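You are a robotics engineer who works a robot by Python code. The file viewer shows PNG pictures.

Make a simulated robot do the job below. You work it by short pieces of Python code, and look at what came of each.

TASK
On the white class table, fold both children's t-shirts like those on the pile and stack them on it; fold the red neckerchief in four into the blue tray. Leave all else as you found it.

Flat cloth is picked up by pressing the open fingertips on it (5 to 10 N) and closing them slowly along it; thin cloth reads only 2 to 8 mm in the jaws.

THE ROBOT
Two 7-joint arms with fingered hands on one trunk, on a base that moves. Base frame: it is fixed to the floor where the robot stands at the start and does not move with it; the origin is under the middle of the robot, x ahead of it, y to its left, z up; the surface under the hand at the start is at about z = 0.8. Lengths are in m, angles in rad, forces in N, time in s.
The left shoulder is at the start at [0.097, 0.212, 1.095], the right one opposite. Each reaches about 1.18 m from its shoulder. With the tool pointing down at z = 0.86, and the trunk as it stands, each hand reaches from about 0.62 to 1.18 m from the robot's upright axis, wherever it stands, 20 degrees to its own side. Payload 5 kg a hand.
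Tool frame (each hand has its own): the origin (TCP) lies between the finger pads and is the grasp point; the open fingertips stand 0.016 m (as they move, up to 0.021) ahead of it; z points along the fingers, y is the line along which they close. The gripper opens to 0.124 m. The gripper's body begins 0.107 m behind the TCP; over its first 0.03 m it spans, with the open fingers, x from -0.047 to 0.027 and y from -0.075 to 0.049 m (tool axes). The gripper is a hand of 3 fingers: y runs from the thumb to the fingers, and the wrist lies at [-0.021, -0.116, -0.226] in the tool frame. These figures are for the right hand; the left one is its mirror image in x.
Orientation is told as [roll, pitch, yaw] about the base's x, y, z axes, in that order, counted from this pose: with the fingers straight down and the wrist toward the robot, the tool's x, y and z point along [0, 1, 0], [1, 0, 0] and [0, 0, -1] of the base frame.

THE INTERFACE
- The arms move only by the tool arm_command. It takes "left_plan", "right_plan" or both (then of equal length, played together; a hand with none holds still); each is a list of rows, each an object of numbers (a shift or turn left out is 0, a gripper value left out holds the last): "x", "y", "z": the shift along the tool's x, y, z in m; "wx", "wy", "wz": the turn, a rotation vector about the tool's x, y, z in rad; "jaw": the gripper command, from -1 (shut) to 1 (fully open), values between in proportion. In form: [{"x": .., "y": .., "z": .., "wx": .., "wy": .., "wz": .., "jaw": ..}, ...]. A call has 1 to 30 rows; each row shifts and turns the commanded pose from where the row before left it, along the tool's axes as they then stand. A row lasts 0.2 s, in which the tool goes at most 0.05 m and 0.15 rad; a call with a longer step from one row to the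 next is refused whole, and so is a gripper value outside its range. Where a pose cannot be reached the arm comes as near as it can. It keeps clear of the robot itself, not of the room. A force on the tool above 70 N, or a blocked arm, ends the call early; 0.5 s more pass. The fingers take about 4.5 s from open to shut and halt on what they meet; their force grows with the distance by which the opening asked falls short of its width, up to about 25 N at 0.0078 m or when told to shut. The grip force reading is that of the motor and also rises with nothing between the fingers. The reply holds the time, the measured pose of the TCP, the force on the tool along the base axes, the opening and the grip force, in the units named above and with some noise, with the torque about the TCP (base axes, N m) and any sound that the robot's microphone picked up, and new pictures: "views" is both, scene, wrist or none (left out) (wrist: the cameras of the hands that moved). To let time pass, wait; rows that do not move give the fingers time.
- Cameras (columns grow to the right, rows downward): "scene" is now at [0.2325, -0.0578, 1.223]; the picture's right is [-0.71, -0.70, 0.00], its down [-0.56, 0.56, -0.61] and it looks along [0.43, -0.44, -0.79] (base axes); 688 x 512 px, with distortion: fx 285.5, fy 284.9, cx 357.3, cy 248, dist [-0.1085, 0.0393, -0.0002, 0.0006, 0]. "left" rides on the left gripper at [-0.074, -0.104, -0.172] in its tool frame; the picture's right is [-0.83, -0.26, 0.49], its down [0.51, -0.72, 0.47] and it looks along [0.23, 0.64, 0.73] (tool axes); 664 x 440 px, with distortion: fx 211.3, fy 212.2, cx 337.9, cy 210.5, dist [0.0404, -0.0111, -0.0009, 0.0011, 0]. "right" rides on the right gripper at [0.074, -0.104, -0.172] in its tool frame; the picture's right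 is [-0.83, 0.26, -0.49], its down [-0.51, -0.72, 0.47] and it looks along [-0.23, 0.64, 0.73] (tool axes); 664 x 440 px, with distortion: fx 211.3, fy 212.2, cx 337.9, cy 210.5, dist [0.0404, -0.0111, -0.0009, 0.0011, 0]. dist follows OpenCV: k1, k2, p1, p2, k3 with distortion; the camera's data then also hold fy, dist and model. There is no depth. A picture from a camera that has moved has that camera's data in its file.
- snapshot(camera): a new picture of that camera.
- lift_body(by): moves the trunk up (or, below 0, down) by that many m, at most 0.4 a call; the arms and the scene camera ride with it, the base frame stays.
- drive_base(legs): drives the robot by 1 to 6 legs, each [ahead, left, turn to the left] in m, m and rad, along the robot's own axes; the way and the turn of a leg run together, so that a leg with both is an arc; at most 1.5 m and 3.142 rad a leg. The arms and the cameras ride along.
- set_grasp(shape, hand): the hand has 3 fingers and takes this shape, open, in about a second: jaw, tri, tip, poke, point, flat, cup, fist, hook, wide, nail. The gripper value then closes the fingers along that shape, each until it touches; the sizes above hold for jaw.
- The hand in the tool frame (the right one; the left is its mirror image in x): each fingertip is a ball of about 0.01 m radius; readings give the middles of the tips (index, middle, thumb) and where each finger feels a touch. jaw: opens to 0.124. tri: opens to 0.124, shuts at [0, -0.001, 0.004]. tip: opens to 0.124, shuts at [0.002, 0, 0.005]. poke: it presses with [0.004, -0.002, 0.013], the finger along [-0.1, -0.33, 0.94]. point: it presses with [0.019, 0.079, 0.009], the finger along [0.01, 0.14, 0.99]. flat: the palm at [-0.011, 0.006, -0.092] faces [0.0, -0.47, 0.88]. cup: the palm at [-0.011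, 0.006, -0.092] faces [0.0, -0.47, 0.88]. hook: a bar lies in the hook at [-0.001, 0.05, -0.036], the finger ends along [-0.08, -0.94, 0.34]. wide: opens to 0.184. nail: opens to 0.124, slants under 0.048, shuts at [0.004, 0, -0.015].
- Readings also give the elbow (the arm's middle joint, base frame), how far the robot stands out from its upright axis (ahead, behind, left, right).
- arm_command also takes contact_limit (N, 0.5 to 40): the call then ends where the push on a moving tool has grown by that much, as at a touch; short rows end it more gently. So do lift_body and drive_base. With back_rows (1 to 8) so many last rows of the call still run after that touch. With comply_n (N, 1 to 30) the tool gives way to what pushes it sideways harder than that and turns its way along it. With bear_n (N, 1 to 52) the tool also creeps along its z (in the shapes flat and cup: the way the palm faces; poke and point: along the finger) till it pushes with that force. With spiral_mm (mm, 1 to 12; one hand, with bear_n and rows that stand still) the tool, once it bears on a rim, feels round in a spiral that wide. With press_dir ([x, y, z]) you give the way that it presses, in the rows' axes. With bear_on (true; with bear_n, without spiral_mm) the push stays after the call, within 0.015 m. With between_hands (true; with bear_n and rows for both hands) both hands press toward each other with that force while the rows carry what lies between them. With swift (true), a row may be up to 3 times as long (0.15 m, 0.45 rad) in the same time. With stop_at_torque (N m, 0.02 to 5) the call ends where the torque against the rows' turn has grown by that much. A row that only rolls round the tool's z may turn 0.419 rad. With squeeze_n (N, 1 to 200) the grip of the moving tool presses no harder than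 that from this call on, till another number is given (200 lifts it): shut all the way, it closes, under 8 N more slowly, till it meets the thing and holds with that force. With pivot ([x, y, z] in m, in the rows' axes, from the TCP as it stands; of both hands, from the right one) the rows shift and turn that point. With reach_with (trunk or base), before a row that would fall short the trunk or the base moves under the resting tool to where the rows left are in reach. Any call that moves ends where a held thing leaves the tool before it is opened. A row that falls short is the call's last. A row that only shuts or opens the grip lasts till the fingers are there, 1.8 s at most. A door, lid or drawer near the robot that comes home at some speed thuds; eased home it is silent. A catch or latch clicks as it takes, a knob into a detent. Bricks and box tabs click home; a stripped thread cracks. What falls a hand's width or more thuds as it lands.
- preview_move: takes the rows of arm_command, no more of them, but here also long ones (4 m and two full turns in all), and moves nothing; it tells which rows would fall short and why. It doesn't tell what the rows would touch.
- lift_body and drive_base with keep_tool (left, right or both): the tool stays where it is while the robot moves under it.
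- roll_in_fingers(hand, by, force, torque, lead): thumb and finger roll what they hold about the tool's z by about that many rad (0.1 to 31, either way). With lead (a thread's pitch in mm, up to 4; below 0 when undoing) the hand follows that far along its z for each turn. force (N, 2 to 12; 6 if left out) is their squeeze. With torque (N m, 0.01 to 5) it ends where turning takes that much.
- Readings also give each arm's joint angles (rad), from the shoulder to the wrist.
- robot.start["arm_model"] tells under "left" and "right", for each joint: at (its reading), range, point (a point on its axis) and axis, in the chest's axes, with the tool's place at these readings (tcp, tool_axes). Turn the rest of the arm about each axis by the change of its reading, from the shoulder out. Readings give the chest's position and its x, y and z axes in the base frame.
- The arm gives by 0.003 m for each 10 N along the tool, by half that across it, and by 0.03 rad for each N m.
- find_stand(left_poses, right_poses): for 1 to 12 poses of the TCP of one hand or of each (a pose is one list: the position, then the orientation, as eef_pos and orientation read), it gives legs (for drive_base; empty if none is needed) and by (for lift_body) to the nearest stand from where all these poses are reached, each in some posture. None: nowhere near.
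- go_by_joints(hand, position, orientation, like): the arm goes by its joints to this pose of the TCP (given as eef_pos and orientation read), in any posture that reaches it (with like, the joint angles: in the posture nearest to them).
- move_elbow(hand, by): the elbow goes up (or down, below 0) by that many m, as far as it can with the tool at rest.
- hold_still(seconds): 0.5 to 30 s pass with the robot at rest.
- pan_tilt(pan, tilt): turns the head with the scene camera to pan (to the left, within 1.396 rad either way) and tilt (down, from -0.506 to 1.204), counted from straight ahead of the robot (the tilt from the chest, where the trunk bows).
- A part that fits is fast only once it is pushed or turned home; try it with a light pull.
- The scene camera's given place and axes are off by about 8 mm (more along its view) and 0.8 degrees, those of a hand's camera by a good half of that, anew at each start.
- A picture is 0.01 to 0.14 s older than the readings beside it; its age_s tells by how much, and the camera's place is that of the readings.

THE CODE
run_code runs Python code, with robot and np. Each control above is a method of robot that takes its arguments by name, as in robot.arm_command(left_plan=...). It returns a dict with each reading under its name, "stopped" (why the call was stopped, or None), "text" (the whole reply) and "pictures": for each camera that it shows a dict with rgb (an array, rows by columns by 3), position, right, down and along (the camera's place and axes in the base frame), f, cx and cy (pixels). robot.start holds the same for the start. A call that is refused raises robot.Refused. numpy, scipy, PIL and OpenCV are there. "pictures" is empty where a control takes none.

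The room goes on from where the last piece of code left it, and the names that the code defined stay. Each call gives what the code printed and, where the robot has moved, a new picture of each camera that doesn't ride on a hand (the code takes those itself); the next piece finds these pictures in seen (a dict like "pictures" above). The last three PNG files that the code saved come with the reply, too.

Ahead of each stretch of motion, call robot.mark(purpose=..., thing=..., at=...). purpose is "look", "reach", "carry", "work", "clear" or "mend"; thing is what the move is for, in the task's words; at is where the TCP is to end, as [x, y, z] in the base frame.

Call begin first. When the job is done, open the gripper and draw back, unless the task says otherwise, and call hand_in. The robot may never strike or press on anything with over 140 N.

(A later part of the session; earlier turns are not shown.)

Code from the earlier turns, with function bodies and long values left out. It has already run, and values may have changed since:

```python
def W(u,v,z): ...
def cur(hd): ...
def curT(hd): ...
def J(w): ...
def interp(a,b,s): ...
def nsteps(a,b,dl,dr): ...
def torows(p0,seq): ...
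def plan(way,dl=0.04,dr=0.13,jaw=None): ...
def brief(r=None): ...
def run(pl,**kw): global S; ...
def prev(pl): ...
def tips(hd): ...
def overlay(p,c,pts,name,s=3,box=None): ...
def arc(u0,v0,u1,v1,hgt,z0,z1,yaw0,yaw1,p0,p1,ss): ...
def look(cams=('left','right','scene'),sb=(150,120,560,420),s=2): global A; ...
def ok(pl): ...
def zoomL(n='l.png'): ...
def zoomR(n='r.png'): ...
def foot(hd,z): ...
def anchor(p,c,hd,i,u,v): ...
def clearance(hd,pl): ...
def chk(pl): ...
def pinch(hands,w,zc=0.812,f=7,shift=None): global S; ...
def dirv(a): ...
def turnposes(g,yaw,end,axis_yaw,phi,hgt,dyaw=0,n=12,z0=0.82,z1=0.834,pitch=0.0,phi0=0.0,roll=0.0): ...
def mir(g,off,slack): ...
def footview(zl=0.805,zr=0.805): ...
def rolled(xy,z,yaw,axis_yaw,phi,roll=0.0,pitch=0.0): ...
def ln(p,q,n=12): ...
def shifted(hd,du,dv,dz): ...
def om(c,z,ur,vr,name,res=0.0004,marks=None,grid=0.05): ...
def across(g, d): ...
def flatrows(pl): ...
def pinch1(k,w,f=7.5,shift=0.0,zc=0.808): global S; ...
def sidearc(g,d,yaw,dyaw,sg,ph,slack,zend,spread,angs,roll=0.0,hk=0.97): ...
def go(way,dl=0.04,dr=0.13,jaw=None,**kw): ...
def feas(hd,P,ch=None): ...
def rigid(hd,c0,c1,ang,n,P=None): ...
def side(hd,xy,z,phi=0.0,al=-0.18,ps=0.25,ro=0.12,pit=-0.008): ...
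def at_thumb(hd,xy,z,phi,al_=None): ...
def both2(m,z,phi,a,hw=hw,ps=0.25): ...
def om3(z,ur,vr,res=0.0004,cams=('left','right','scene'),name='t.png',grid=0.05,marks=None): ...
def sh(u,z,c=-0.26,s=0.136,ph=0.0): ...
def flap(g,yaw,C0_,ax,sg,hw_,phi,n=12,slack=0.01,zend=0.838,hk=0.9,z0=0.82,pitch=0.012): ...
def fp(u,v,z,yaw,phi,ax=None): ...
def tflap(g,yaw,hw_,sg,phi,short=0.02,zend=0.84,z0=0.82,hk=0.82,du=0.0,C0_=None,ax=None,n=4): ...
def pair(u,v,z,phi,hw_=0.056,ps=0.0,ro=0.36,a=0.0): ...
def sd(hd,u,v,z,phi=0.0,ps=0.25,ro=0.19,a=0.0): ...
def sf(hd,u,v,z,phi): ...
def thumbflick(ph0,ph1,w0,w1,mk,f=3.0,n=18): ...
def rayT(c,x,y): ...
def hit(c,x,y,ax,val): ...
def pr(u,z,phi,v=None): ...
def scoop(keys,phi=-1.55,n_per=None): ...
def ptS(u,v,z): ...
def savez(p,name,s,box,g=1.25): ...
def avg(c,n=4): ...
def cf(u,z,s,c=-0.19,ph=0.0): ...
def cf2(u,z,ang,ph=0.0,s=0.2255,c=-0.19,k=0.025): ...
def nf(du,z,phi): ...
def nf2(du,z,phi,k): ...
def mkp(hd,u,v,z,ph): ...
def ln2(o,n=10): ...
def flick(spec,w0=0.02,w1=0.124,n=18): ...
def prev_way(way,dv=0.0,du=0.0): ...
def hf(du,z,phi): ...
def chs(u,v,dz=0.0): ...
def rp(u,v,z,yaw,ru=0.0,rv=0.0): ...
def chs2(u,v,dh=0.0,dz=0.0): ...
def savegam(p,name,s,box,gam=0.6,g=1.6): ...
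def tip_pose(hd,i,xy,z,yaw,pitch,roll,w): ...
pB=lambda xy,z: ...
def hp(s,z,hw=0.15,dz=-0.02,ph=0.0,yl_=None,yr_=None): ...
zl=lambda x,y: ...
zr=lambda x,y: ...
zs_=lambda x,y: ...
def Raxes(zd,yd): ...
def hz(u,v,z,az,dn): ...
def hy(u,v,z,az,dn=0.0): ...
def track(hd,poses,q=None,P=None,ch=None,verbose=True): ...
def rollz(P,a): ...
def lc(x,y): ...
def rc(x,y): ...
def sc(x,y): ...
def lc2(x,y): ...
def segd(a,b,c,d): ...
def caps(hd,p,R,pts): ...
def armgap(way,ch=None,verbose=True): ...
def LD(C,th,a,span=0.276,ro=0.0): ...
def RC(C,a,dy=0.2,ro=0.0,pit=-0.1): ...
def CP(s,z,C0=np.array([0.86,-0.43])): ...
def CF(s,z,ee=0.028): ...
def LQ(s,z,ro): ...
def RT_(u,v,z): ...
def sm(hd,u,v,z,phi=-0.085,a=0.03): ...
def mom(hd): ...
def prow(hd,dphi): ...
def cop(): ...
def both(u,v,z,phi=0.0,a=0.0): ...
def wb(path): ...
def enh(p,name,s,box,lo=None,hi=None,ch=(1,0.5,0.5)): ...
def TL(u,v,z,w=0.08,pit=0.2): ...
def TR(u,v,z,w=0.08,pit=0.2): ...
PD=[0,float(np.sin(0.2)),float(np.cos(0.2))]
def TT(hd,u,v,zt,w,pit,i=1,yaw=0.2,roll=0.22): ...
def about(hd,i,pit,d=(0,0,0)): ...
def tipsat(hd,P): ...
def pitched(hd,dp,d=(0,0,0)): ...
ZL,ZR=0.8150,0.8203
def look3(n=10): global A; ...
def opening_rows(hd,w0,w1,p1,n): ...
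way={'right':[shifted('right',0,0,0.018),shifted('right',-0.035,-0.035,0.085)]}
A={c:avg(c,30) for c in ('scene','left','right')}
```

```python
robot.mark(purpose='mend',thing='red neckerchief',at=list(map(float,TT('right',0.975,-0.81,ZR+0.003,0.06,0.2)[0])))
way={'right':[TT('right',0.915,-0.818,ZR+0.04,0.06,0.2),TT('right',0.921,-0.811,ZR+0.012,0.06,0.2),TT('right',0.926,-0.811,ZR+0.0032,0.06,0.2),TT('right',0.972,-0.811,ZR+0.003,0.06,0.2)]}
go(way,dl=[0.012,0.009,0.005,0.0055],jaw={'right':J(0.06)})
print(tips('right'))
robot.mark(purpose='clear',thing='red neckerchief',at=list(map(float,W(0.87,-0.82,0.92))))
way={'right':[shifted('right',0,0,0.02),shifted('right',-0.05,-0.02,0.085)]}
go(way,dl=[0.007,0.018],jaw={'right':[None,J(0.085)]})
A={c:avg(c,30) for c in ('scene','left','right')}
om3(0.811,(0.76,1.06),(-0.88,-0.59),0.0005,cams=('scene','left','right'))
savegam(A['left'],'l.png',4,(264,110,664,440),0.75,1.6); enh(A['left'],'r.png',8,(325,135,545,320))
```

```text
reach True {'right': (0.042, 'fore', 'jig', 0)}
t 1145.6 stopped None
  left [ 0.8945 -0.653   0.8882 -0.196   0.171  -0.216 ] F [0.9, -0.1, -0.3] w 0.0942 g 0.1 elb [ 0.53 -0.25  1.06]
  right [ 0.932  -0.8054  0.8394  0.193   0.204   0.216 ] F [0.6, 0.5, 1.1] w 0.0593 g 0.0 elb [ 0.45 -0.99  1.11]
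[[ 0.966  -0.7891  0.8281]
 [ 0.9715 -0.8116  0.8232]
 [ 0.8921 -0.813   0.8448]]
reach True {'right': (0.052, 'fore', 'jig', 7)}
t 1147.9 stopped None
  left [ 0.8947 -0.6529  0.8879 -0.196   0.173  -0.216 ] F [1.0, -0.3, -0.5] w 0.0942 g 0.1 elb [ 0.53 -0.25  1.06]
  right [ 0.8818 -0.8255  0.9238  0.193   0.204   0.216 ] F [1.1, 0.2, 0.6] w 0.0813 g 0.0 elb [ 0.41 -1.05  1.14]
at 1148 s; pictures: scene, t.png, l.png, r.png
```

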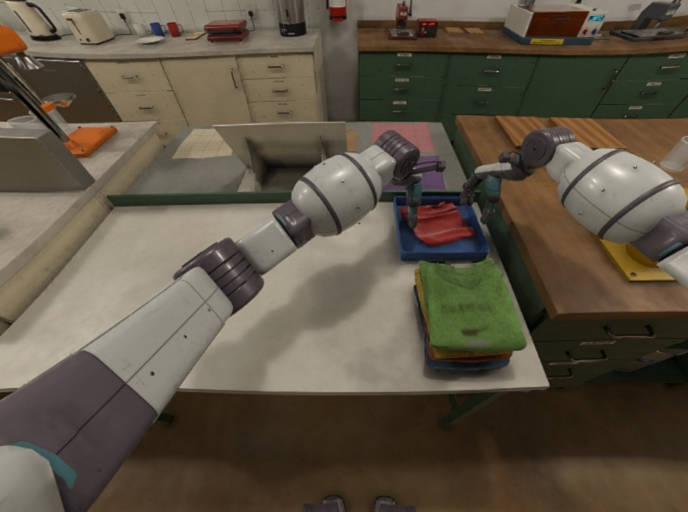

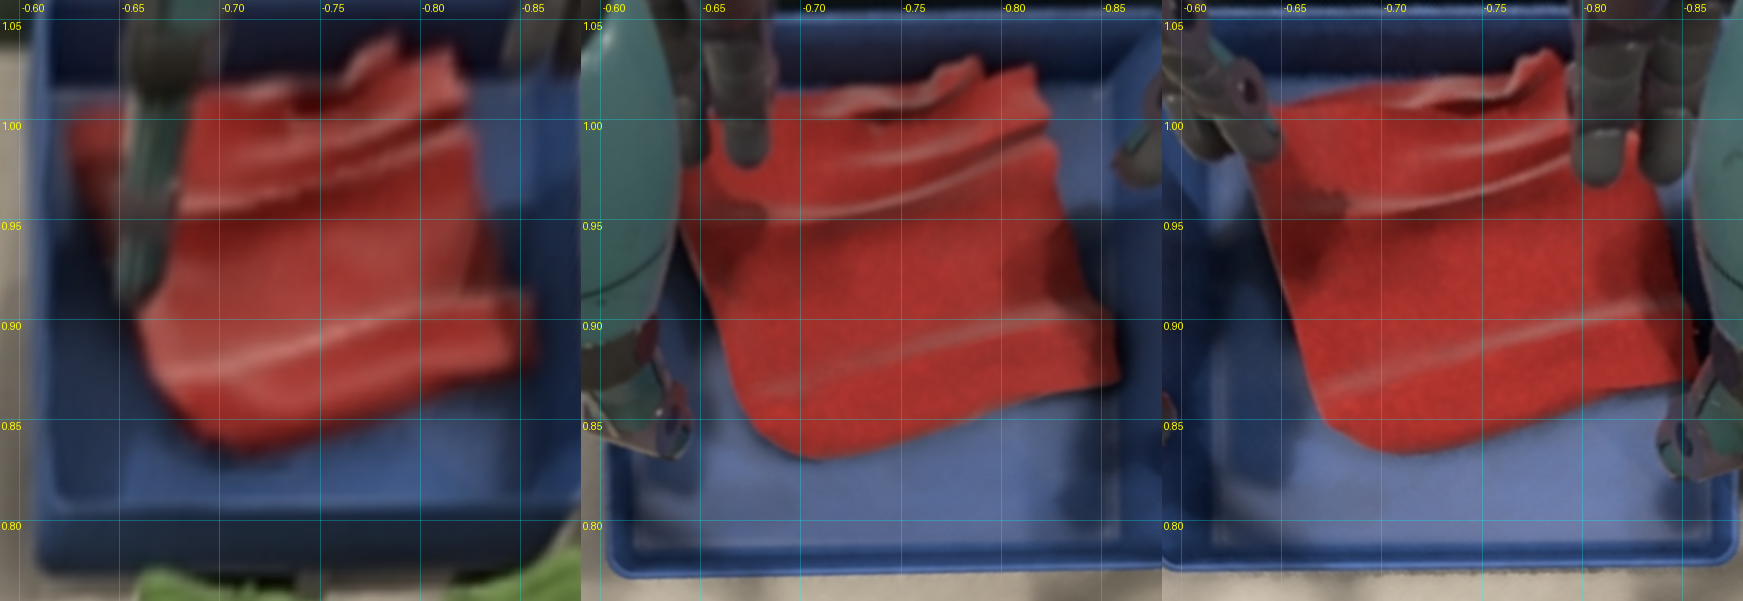

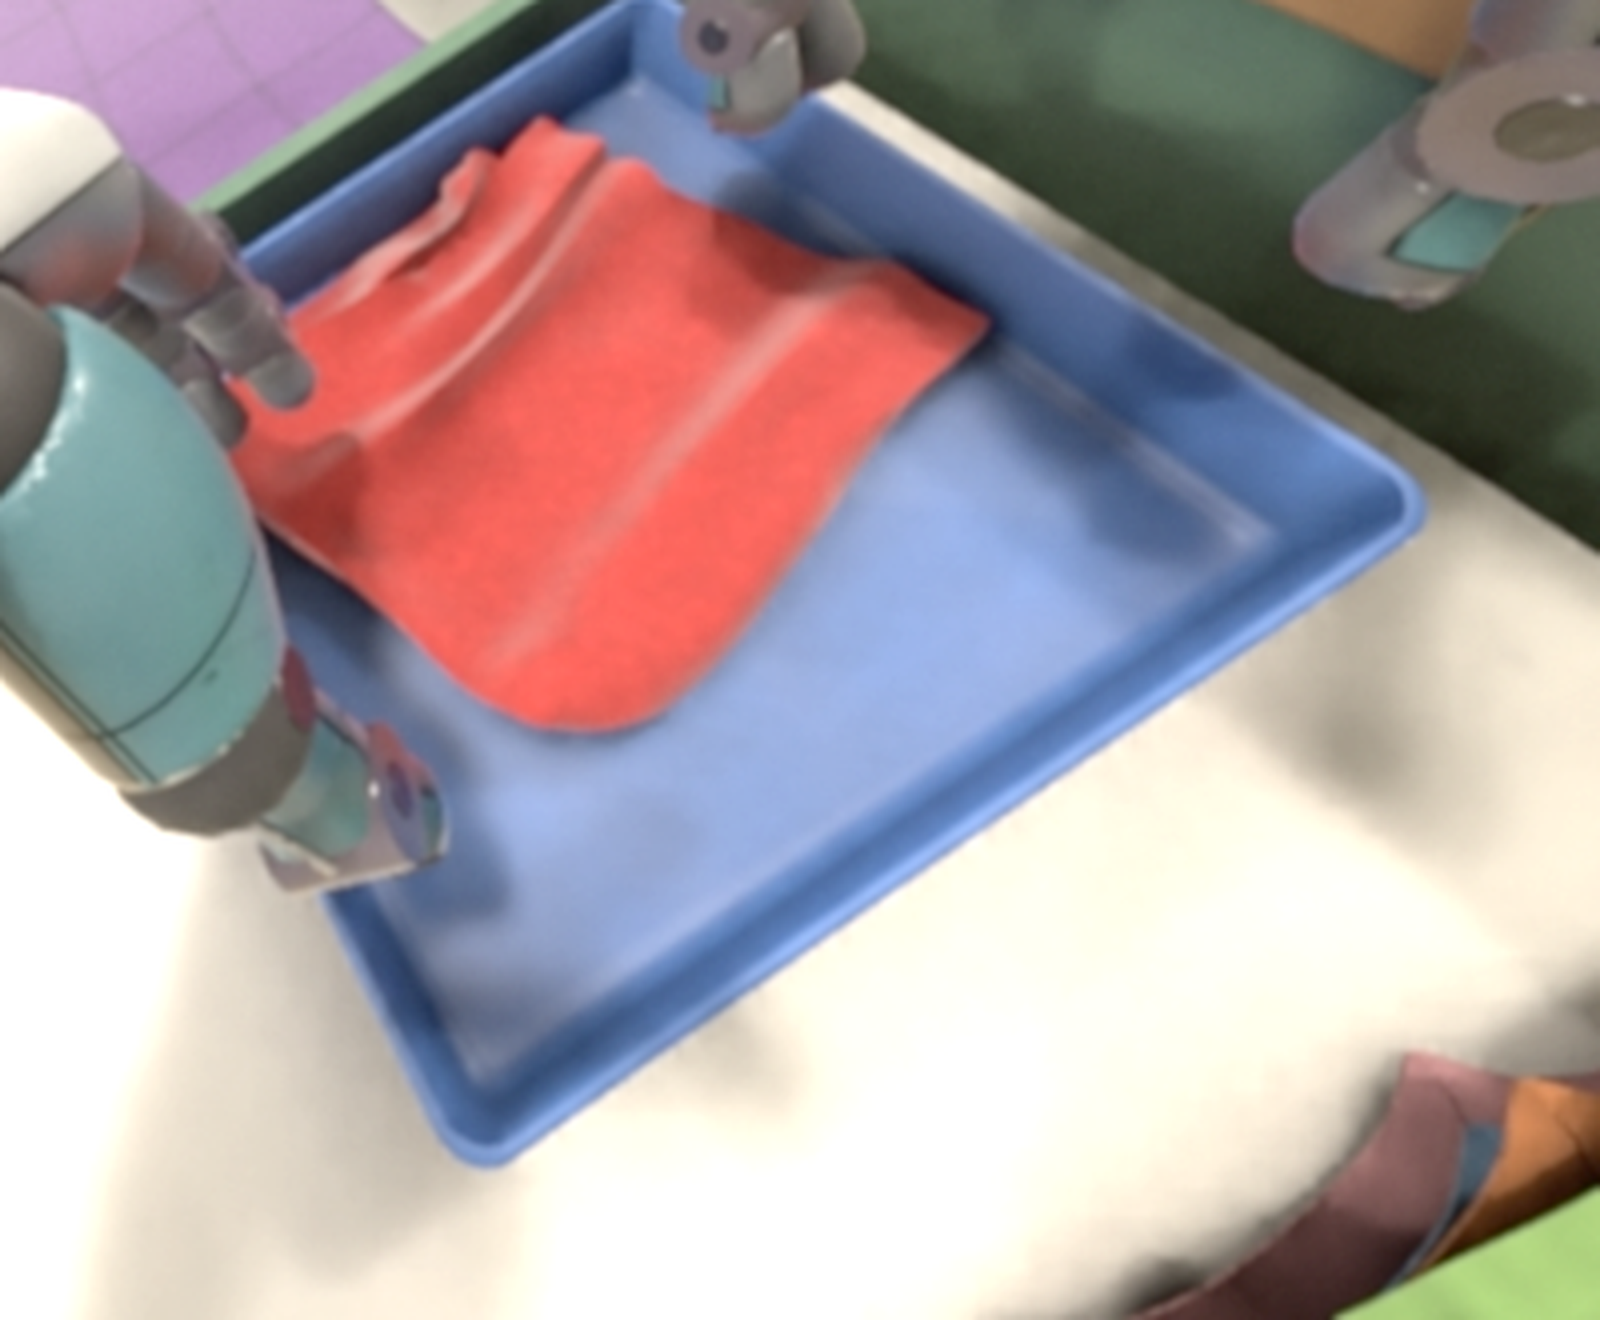

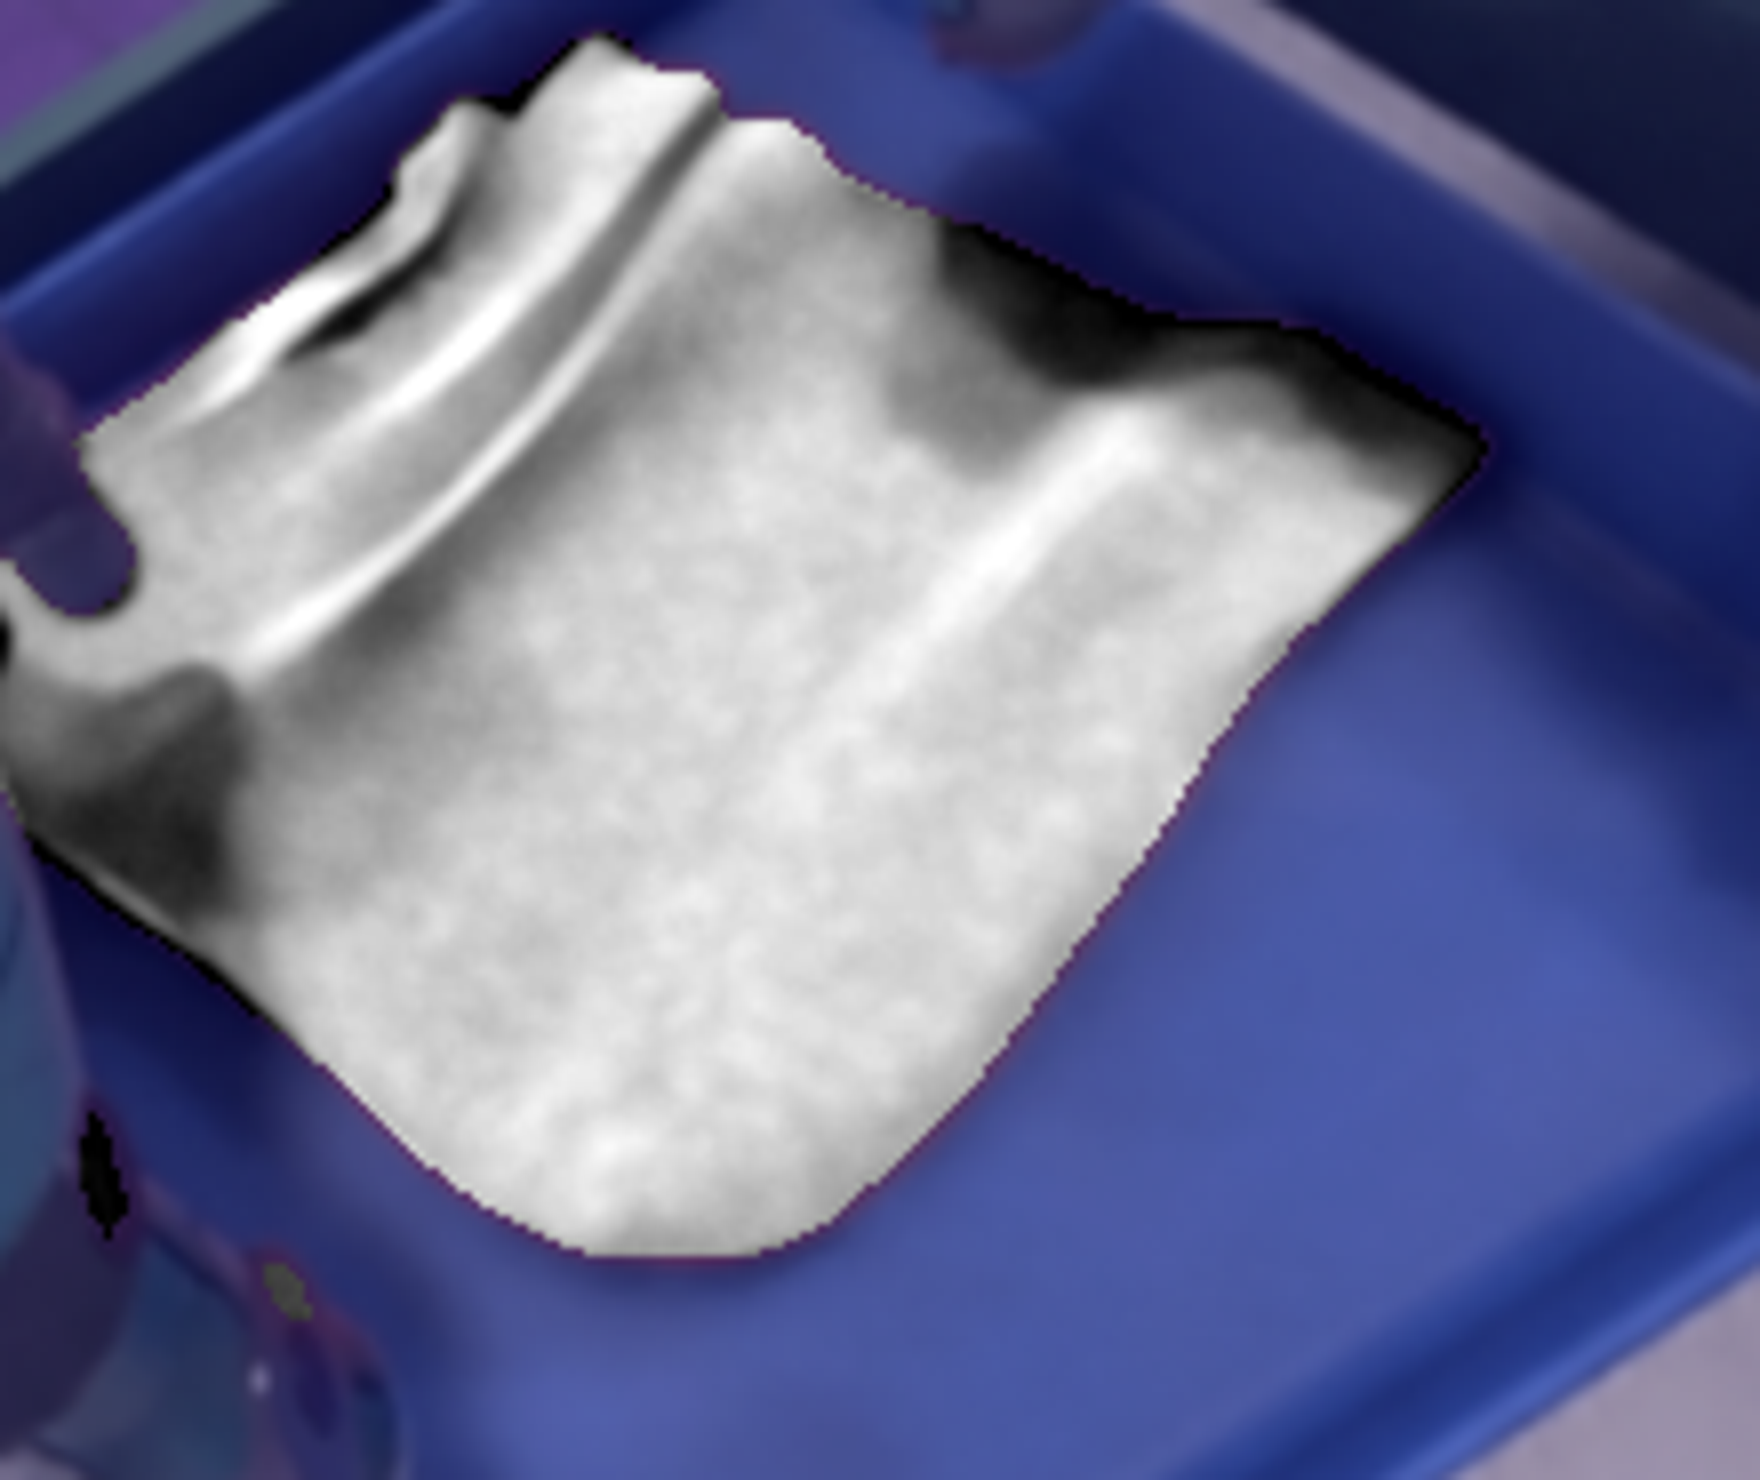

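```python
robot.mark(purpose='mend',thing='red neckerchief',at=list(map(float,TT('right',0.875,-0.795,ZR,0.05,0.2)[0])))
way={'right':[TT('right',0.935,-0.803,ZR+0.045,0.05,0.2),TT('right',0.936,-0.797,ZR+0.012,0.05,0.2),TT('right',0.935,-0.797,ZR+0.0012,0.05,0.2)]}
go(way,dl=[0.01,0.009,0.004],jaw={'right':J(0.05)})
pl=plan({'right':[shifted('right',-0.045,0.002,0)]},dl=0.006)
pl['right_plan']=[{}]*2+pl['right_plan']
run(pl,bear_n=2.5,press_dir=PD)
print(tips('right'))
A={c:avg(c,20) for c in ('scene','left','right')}
om3(0.811,(0.76,1.06),(-0.88,-0.59),0.0005,cams=('scene','left','right'))
savegam(A['left'],'l.png',4,(264,110,664,440),0.75,1.6); enh(A['left'],'r.png',8,(325,135,545,320))
```

```text
reach True {'right': (0.05, 'palm', 'tray', 12)}
t 1151.0 stopped None
  left [ 0.8945 -0.653   0.8883 -0.196   0.171  -0.216 ] F [0.9, -0.3, -0.6] w 0.0942 g 0.1 elb [ 0.53 -0.25  1.06]
  right [ 0.9009 -0.7889  0.8372  0.204   0.195   0.224 ] F [1.0, 0.2, 0.7] w 0.0498 g 0.0 elb [ 0.42 -1.01  1.1 ]
t 1153.4 stopped None
  left [ 0.8941 -0.6532  0.8884 -0.196   0.173  -0.216 ] F [0.9, -0.2, -0.5] w 0.0942 g 0.1 elb [ 0.53 -0.25  1.06]
  right [ 0.855  -0.7872  0.8363  0.204   0.192   0.222 ] F [1.3, 0.1, 2.4] w 0.0502 g 0.0 elb [ 0.39 -1.04  1.1 ]
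[[ 0.8862 -0.7708  0.8265]
 [ 0.8895 -0.7932  0.8217]
 [ 0.8196 -0.7939  0.8401]]
at 1153 s; pictures: scene, t.png, l.png, r.png
```

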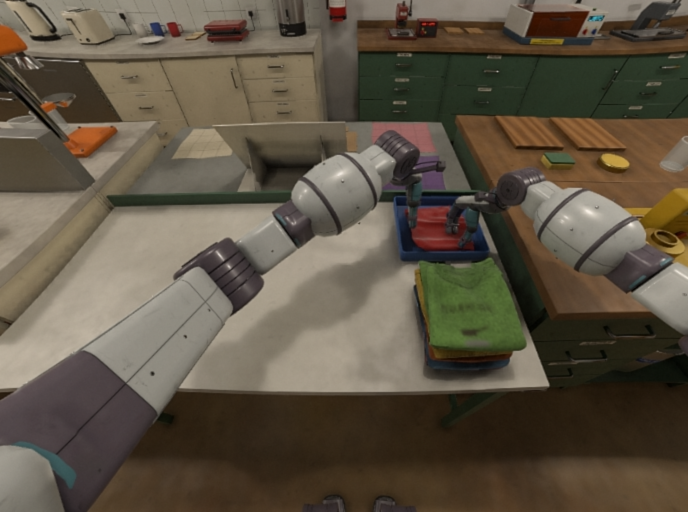

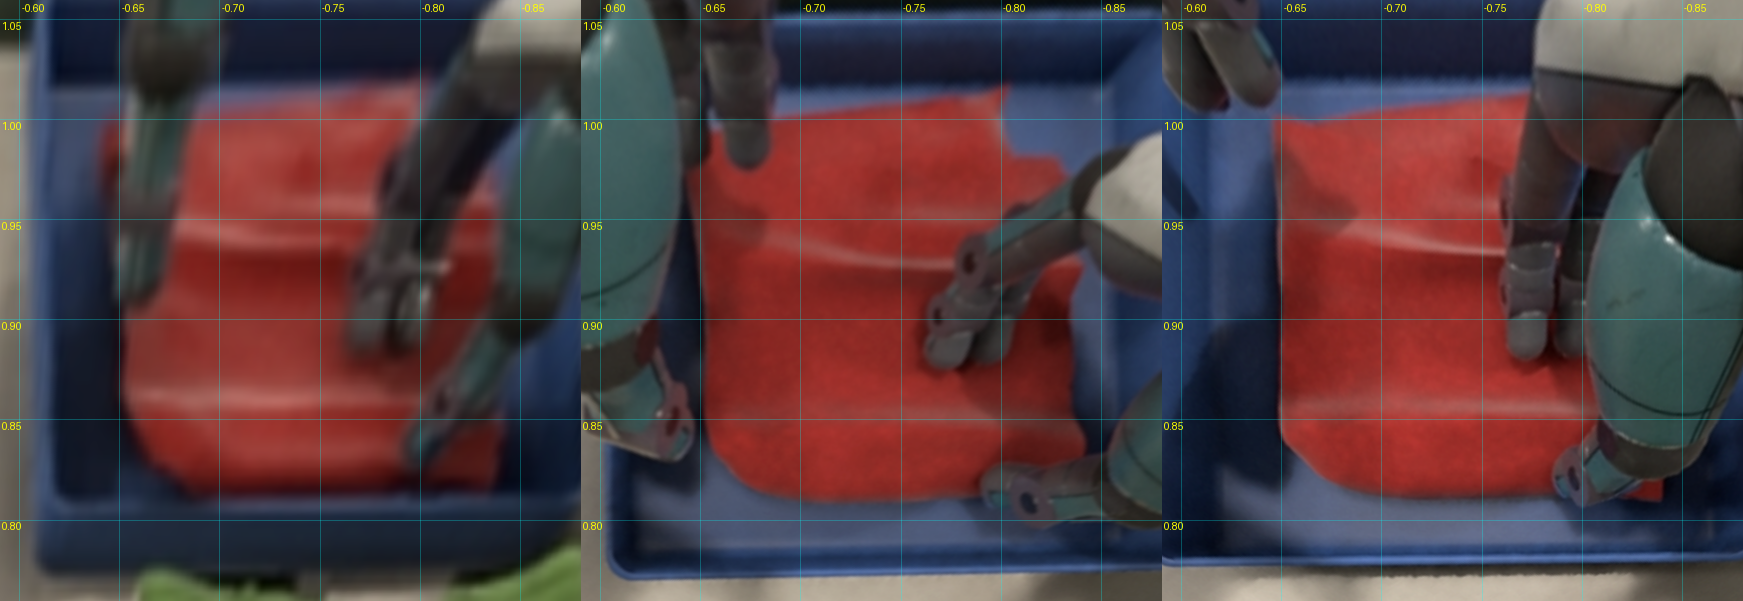

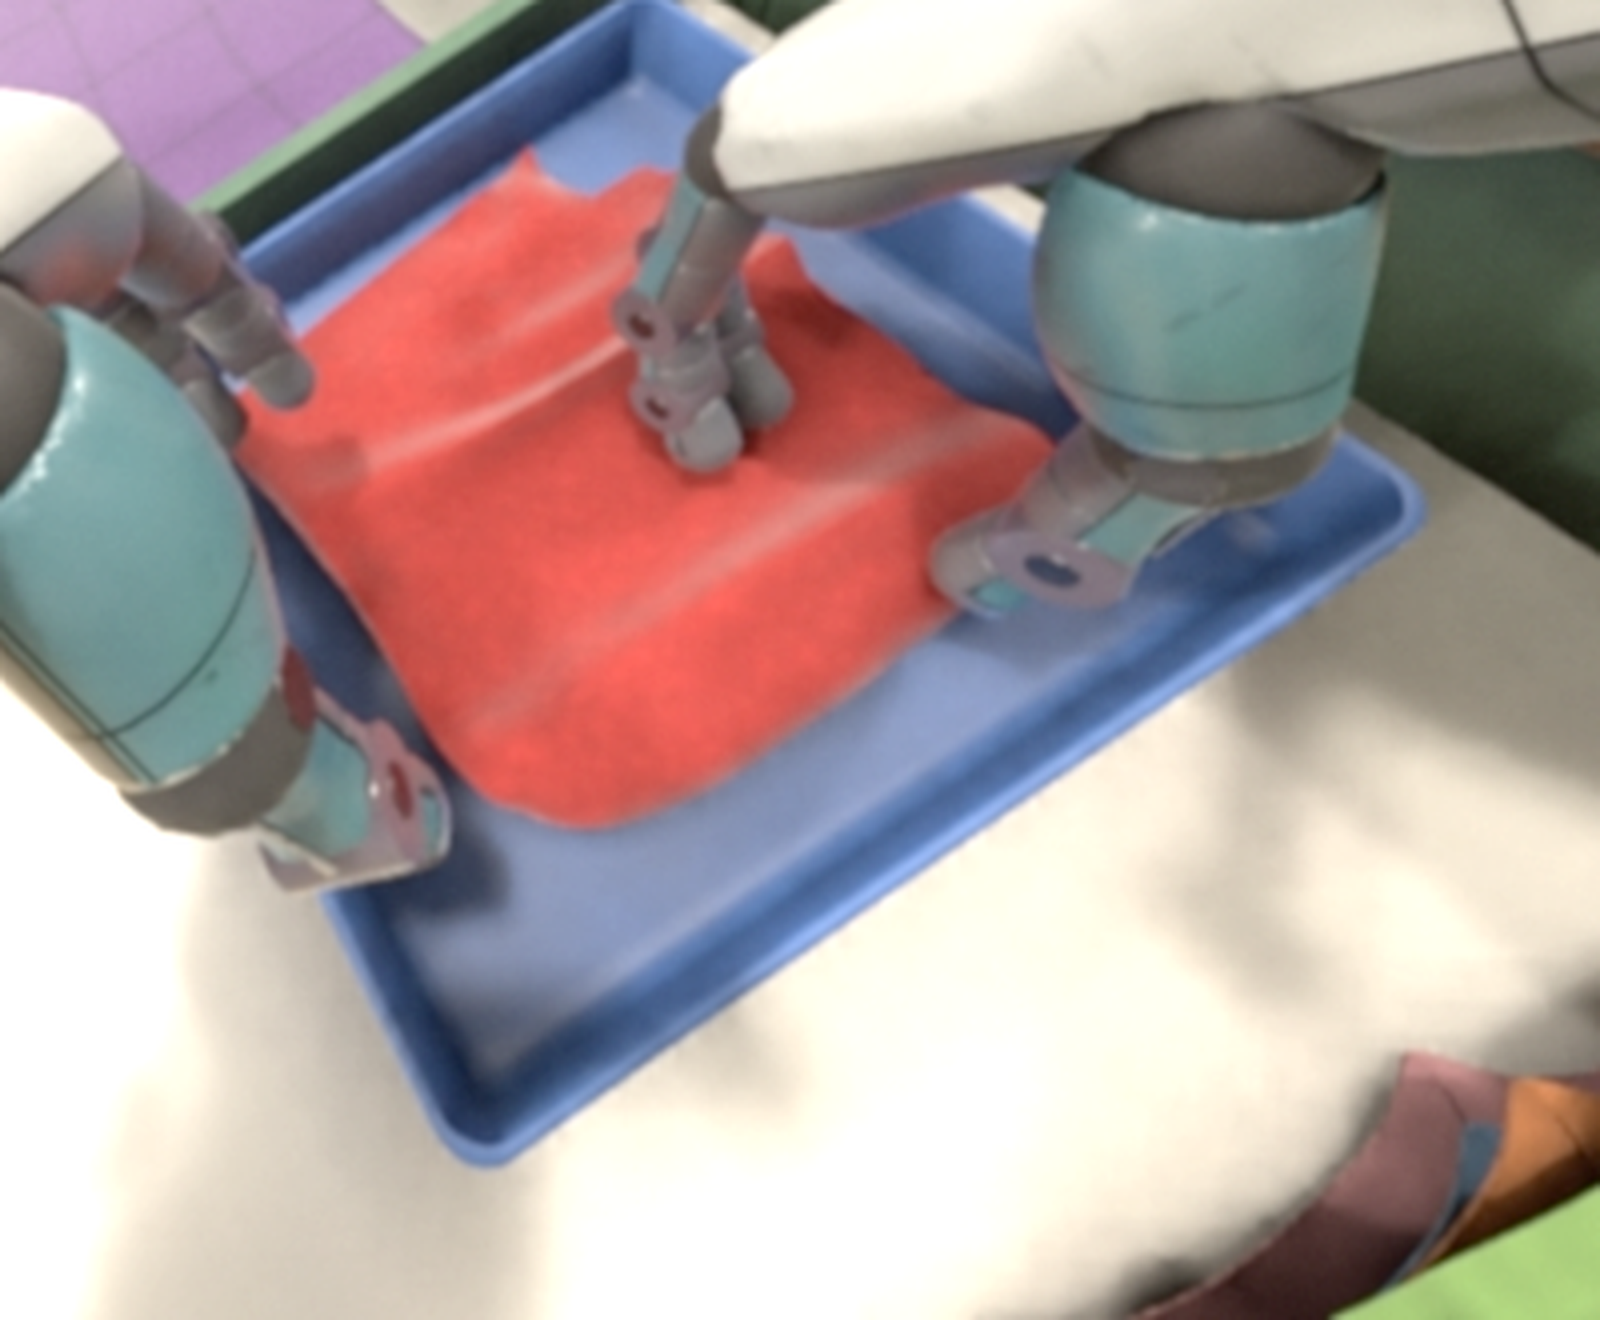

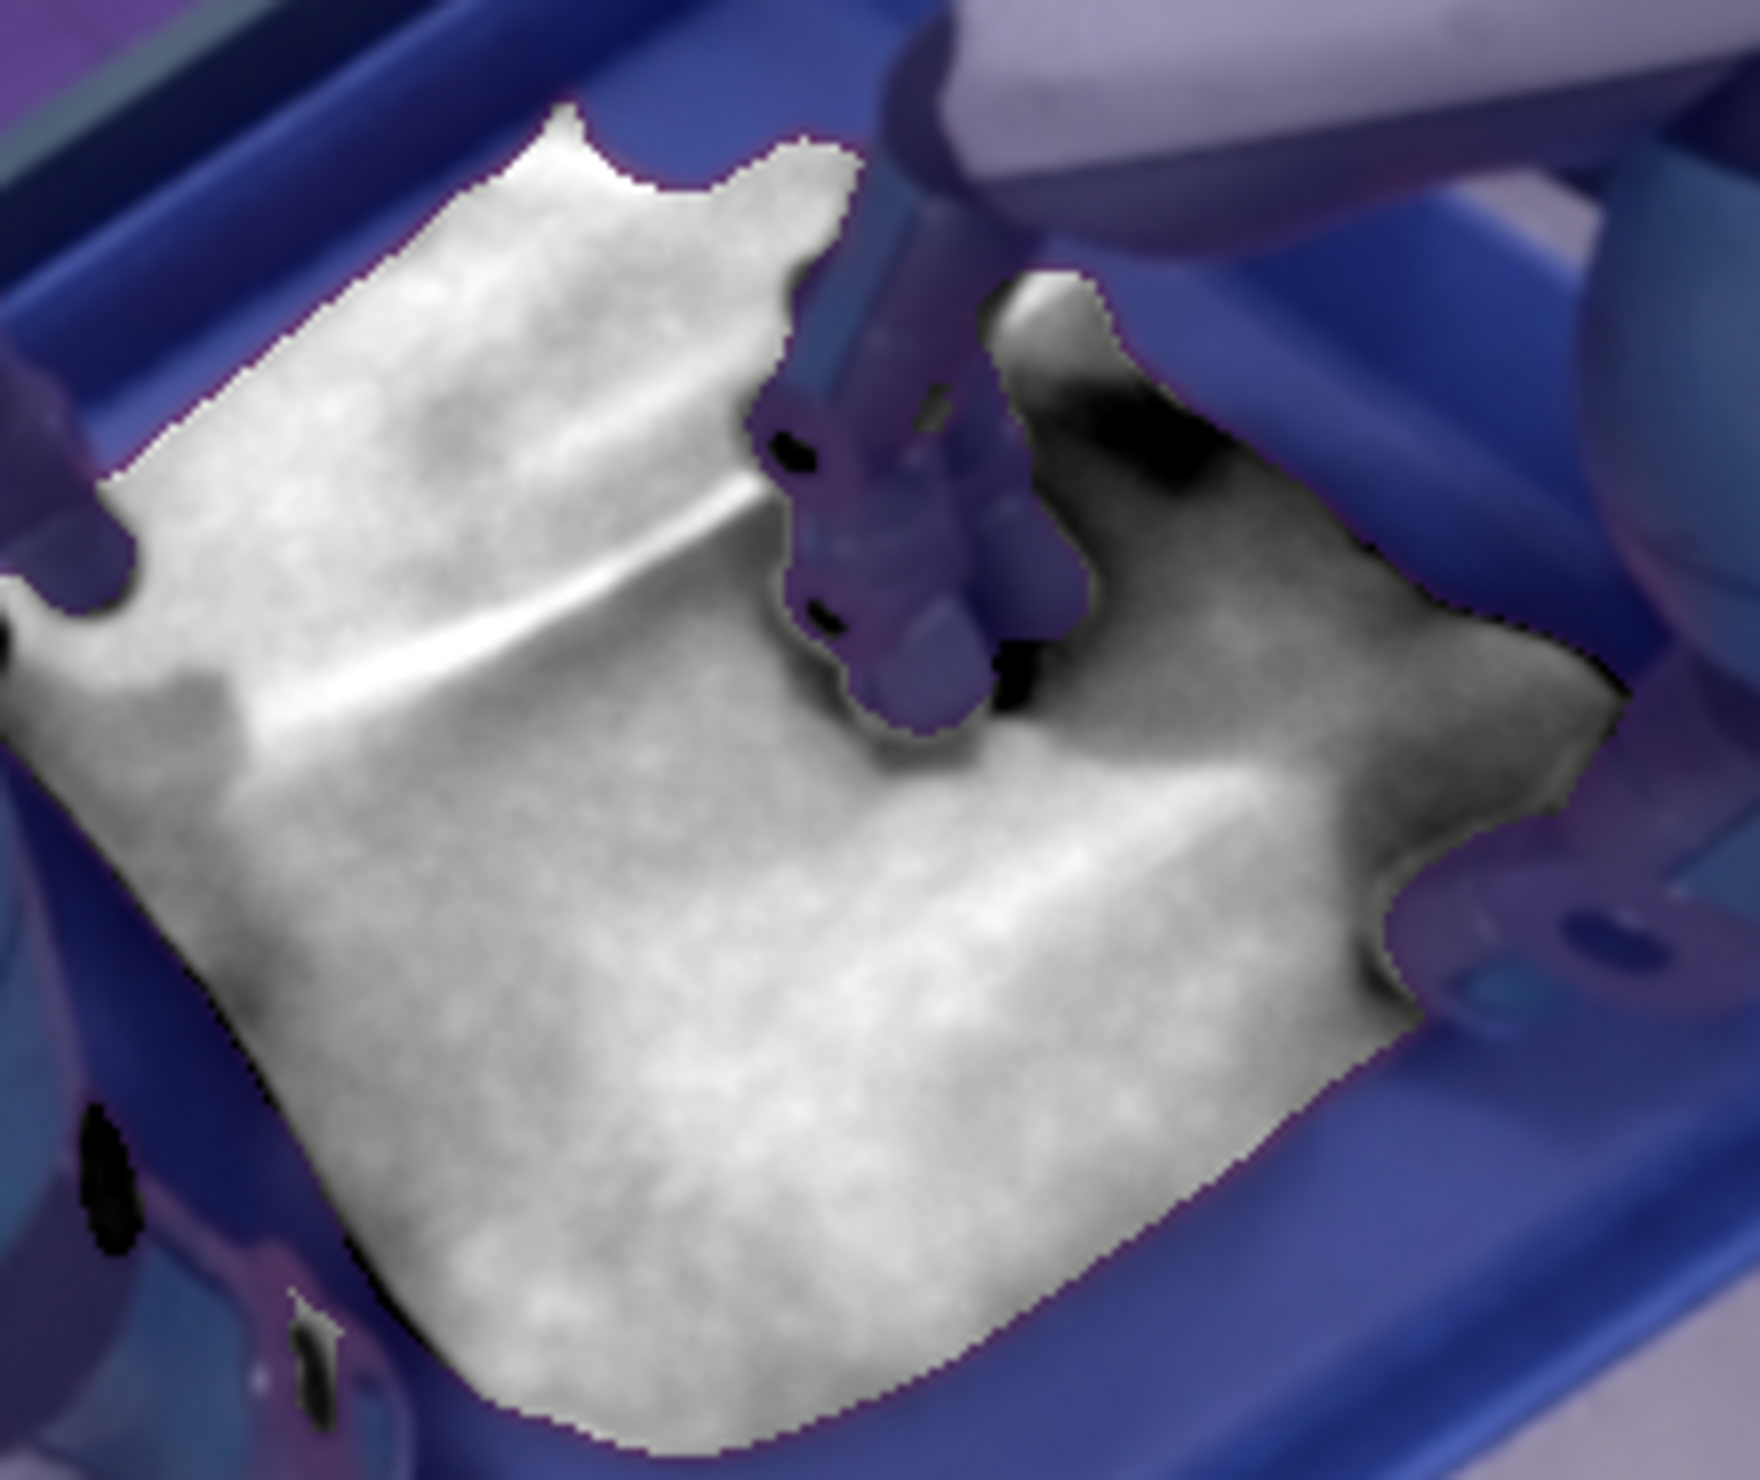

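```python
pl=plan({'right':[shifted('right',-0.007,0.001,0)]},dl=0.004)
run(pl,bear_n=2.5,press_dir=PD)
robot.mark(purpose='clear',thing='red neckerchief',at=list(map(float,W(0.85,-0.82,0.93))))
way={'right':[shifted('right',0.001,0,0.022),shifted('right',0.005,-0.012,0.06),shifted('right',0.0,-0.035,0.095)]}
go(way,dl=[0.008,0.014,0.016],jaw={'right':[None,None,J(0.07)]})
A={c:avg(c,30) for c in ('scene','left','right')}
om3(0.811,(0.76,1.06),(-0.88,-0.59),0.0005,cams=('scene','left','right'))
savegam(A['left'],'l.png',4,(264,110,664,440),0.75,1.6); enh(A['left'],'r.png',8,(325,135,545,330))
```

```text
t 1154.3 stopped None
  left [ 0.8941 -0.6532  0.8886 -0.196   0.171  -0.216 ] F [1.0, -0.3, -0.6] w 0.0942 g 0.1 elb [ 0.53 -0.25  1.06]
  right [ 0.8481 -0.7864  0.8362  0.204   0.194   0.222 ] F [1.1, 0.3, 1.3] w 0.0505 g 0.0 elb [ 0.38 -1.04  1.1 ]
reach True {'right': (0.045, 'fore', 'jig', 8)}
t 1156.7 stopped None
  left [ 0.894  -0.6531  0.8884 -0.196   0.173  -0.216 ] F [0.8, -0.2, -0.7] w 0.0942 g 0.0 elb [ 0.53 -0.25  1.06]
  right [ 0.848  -0.8217  0.9304  0.204   0.194   0.223 ] F [0.9, 0.5, 0.7] w 0.0669 g 0.0 elb [ 0.38 -1.07  1.14]
at 1157 s; pictures: scene, t.png, l.png, r.png
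```

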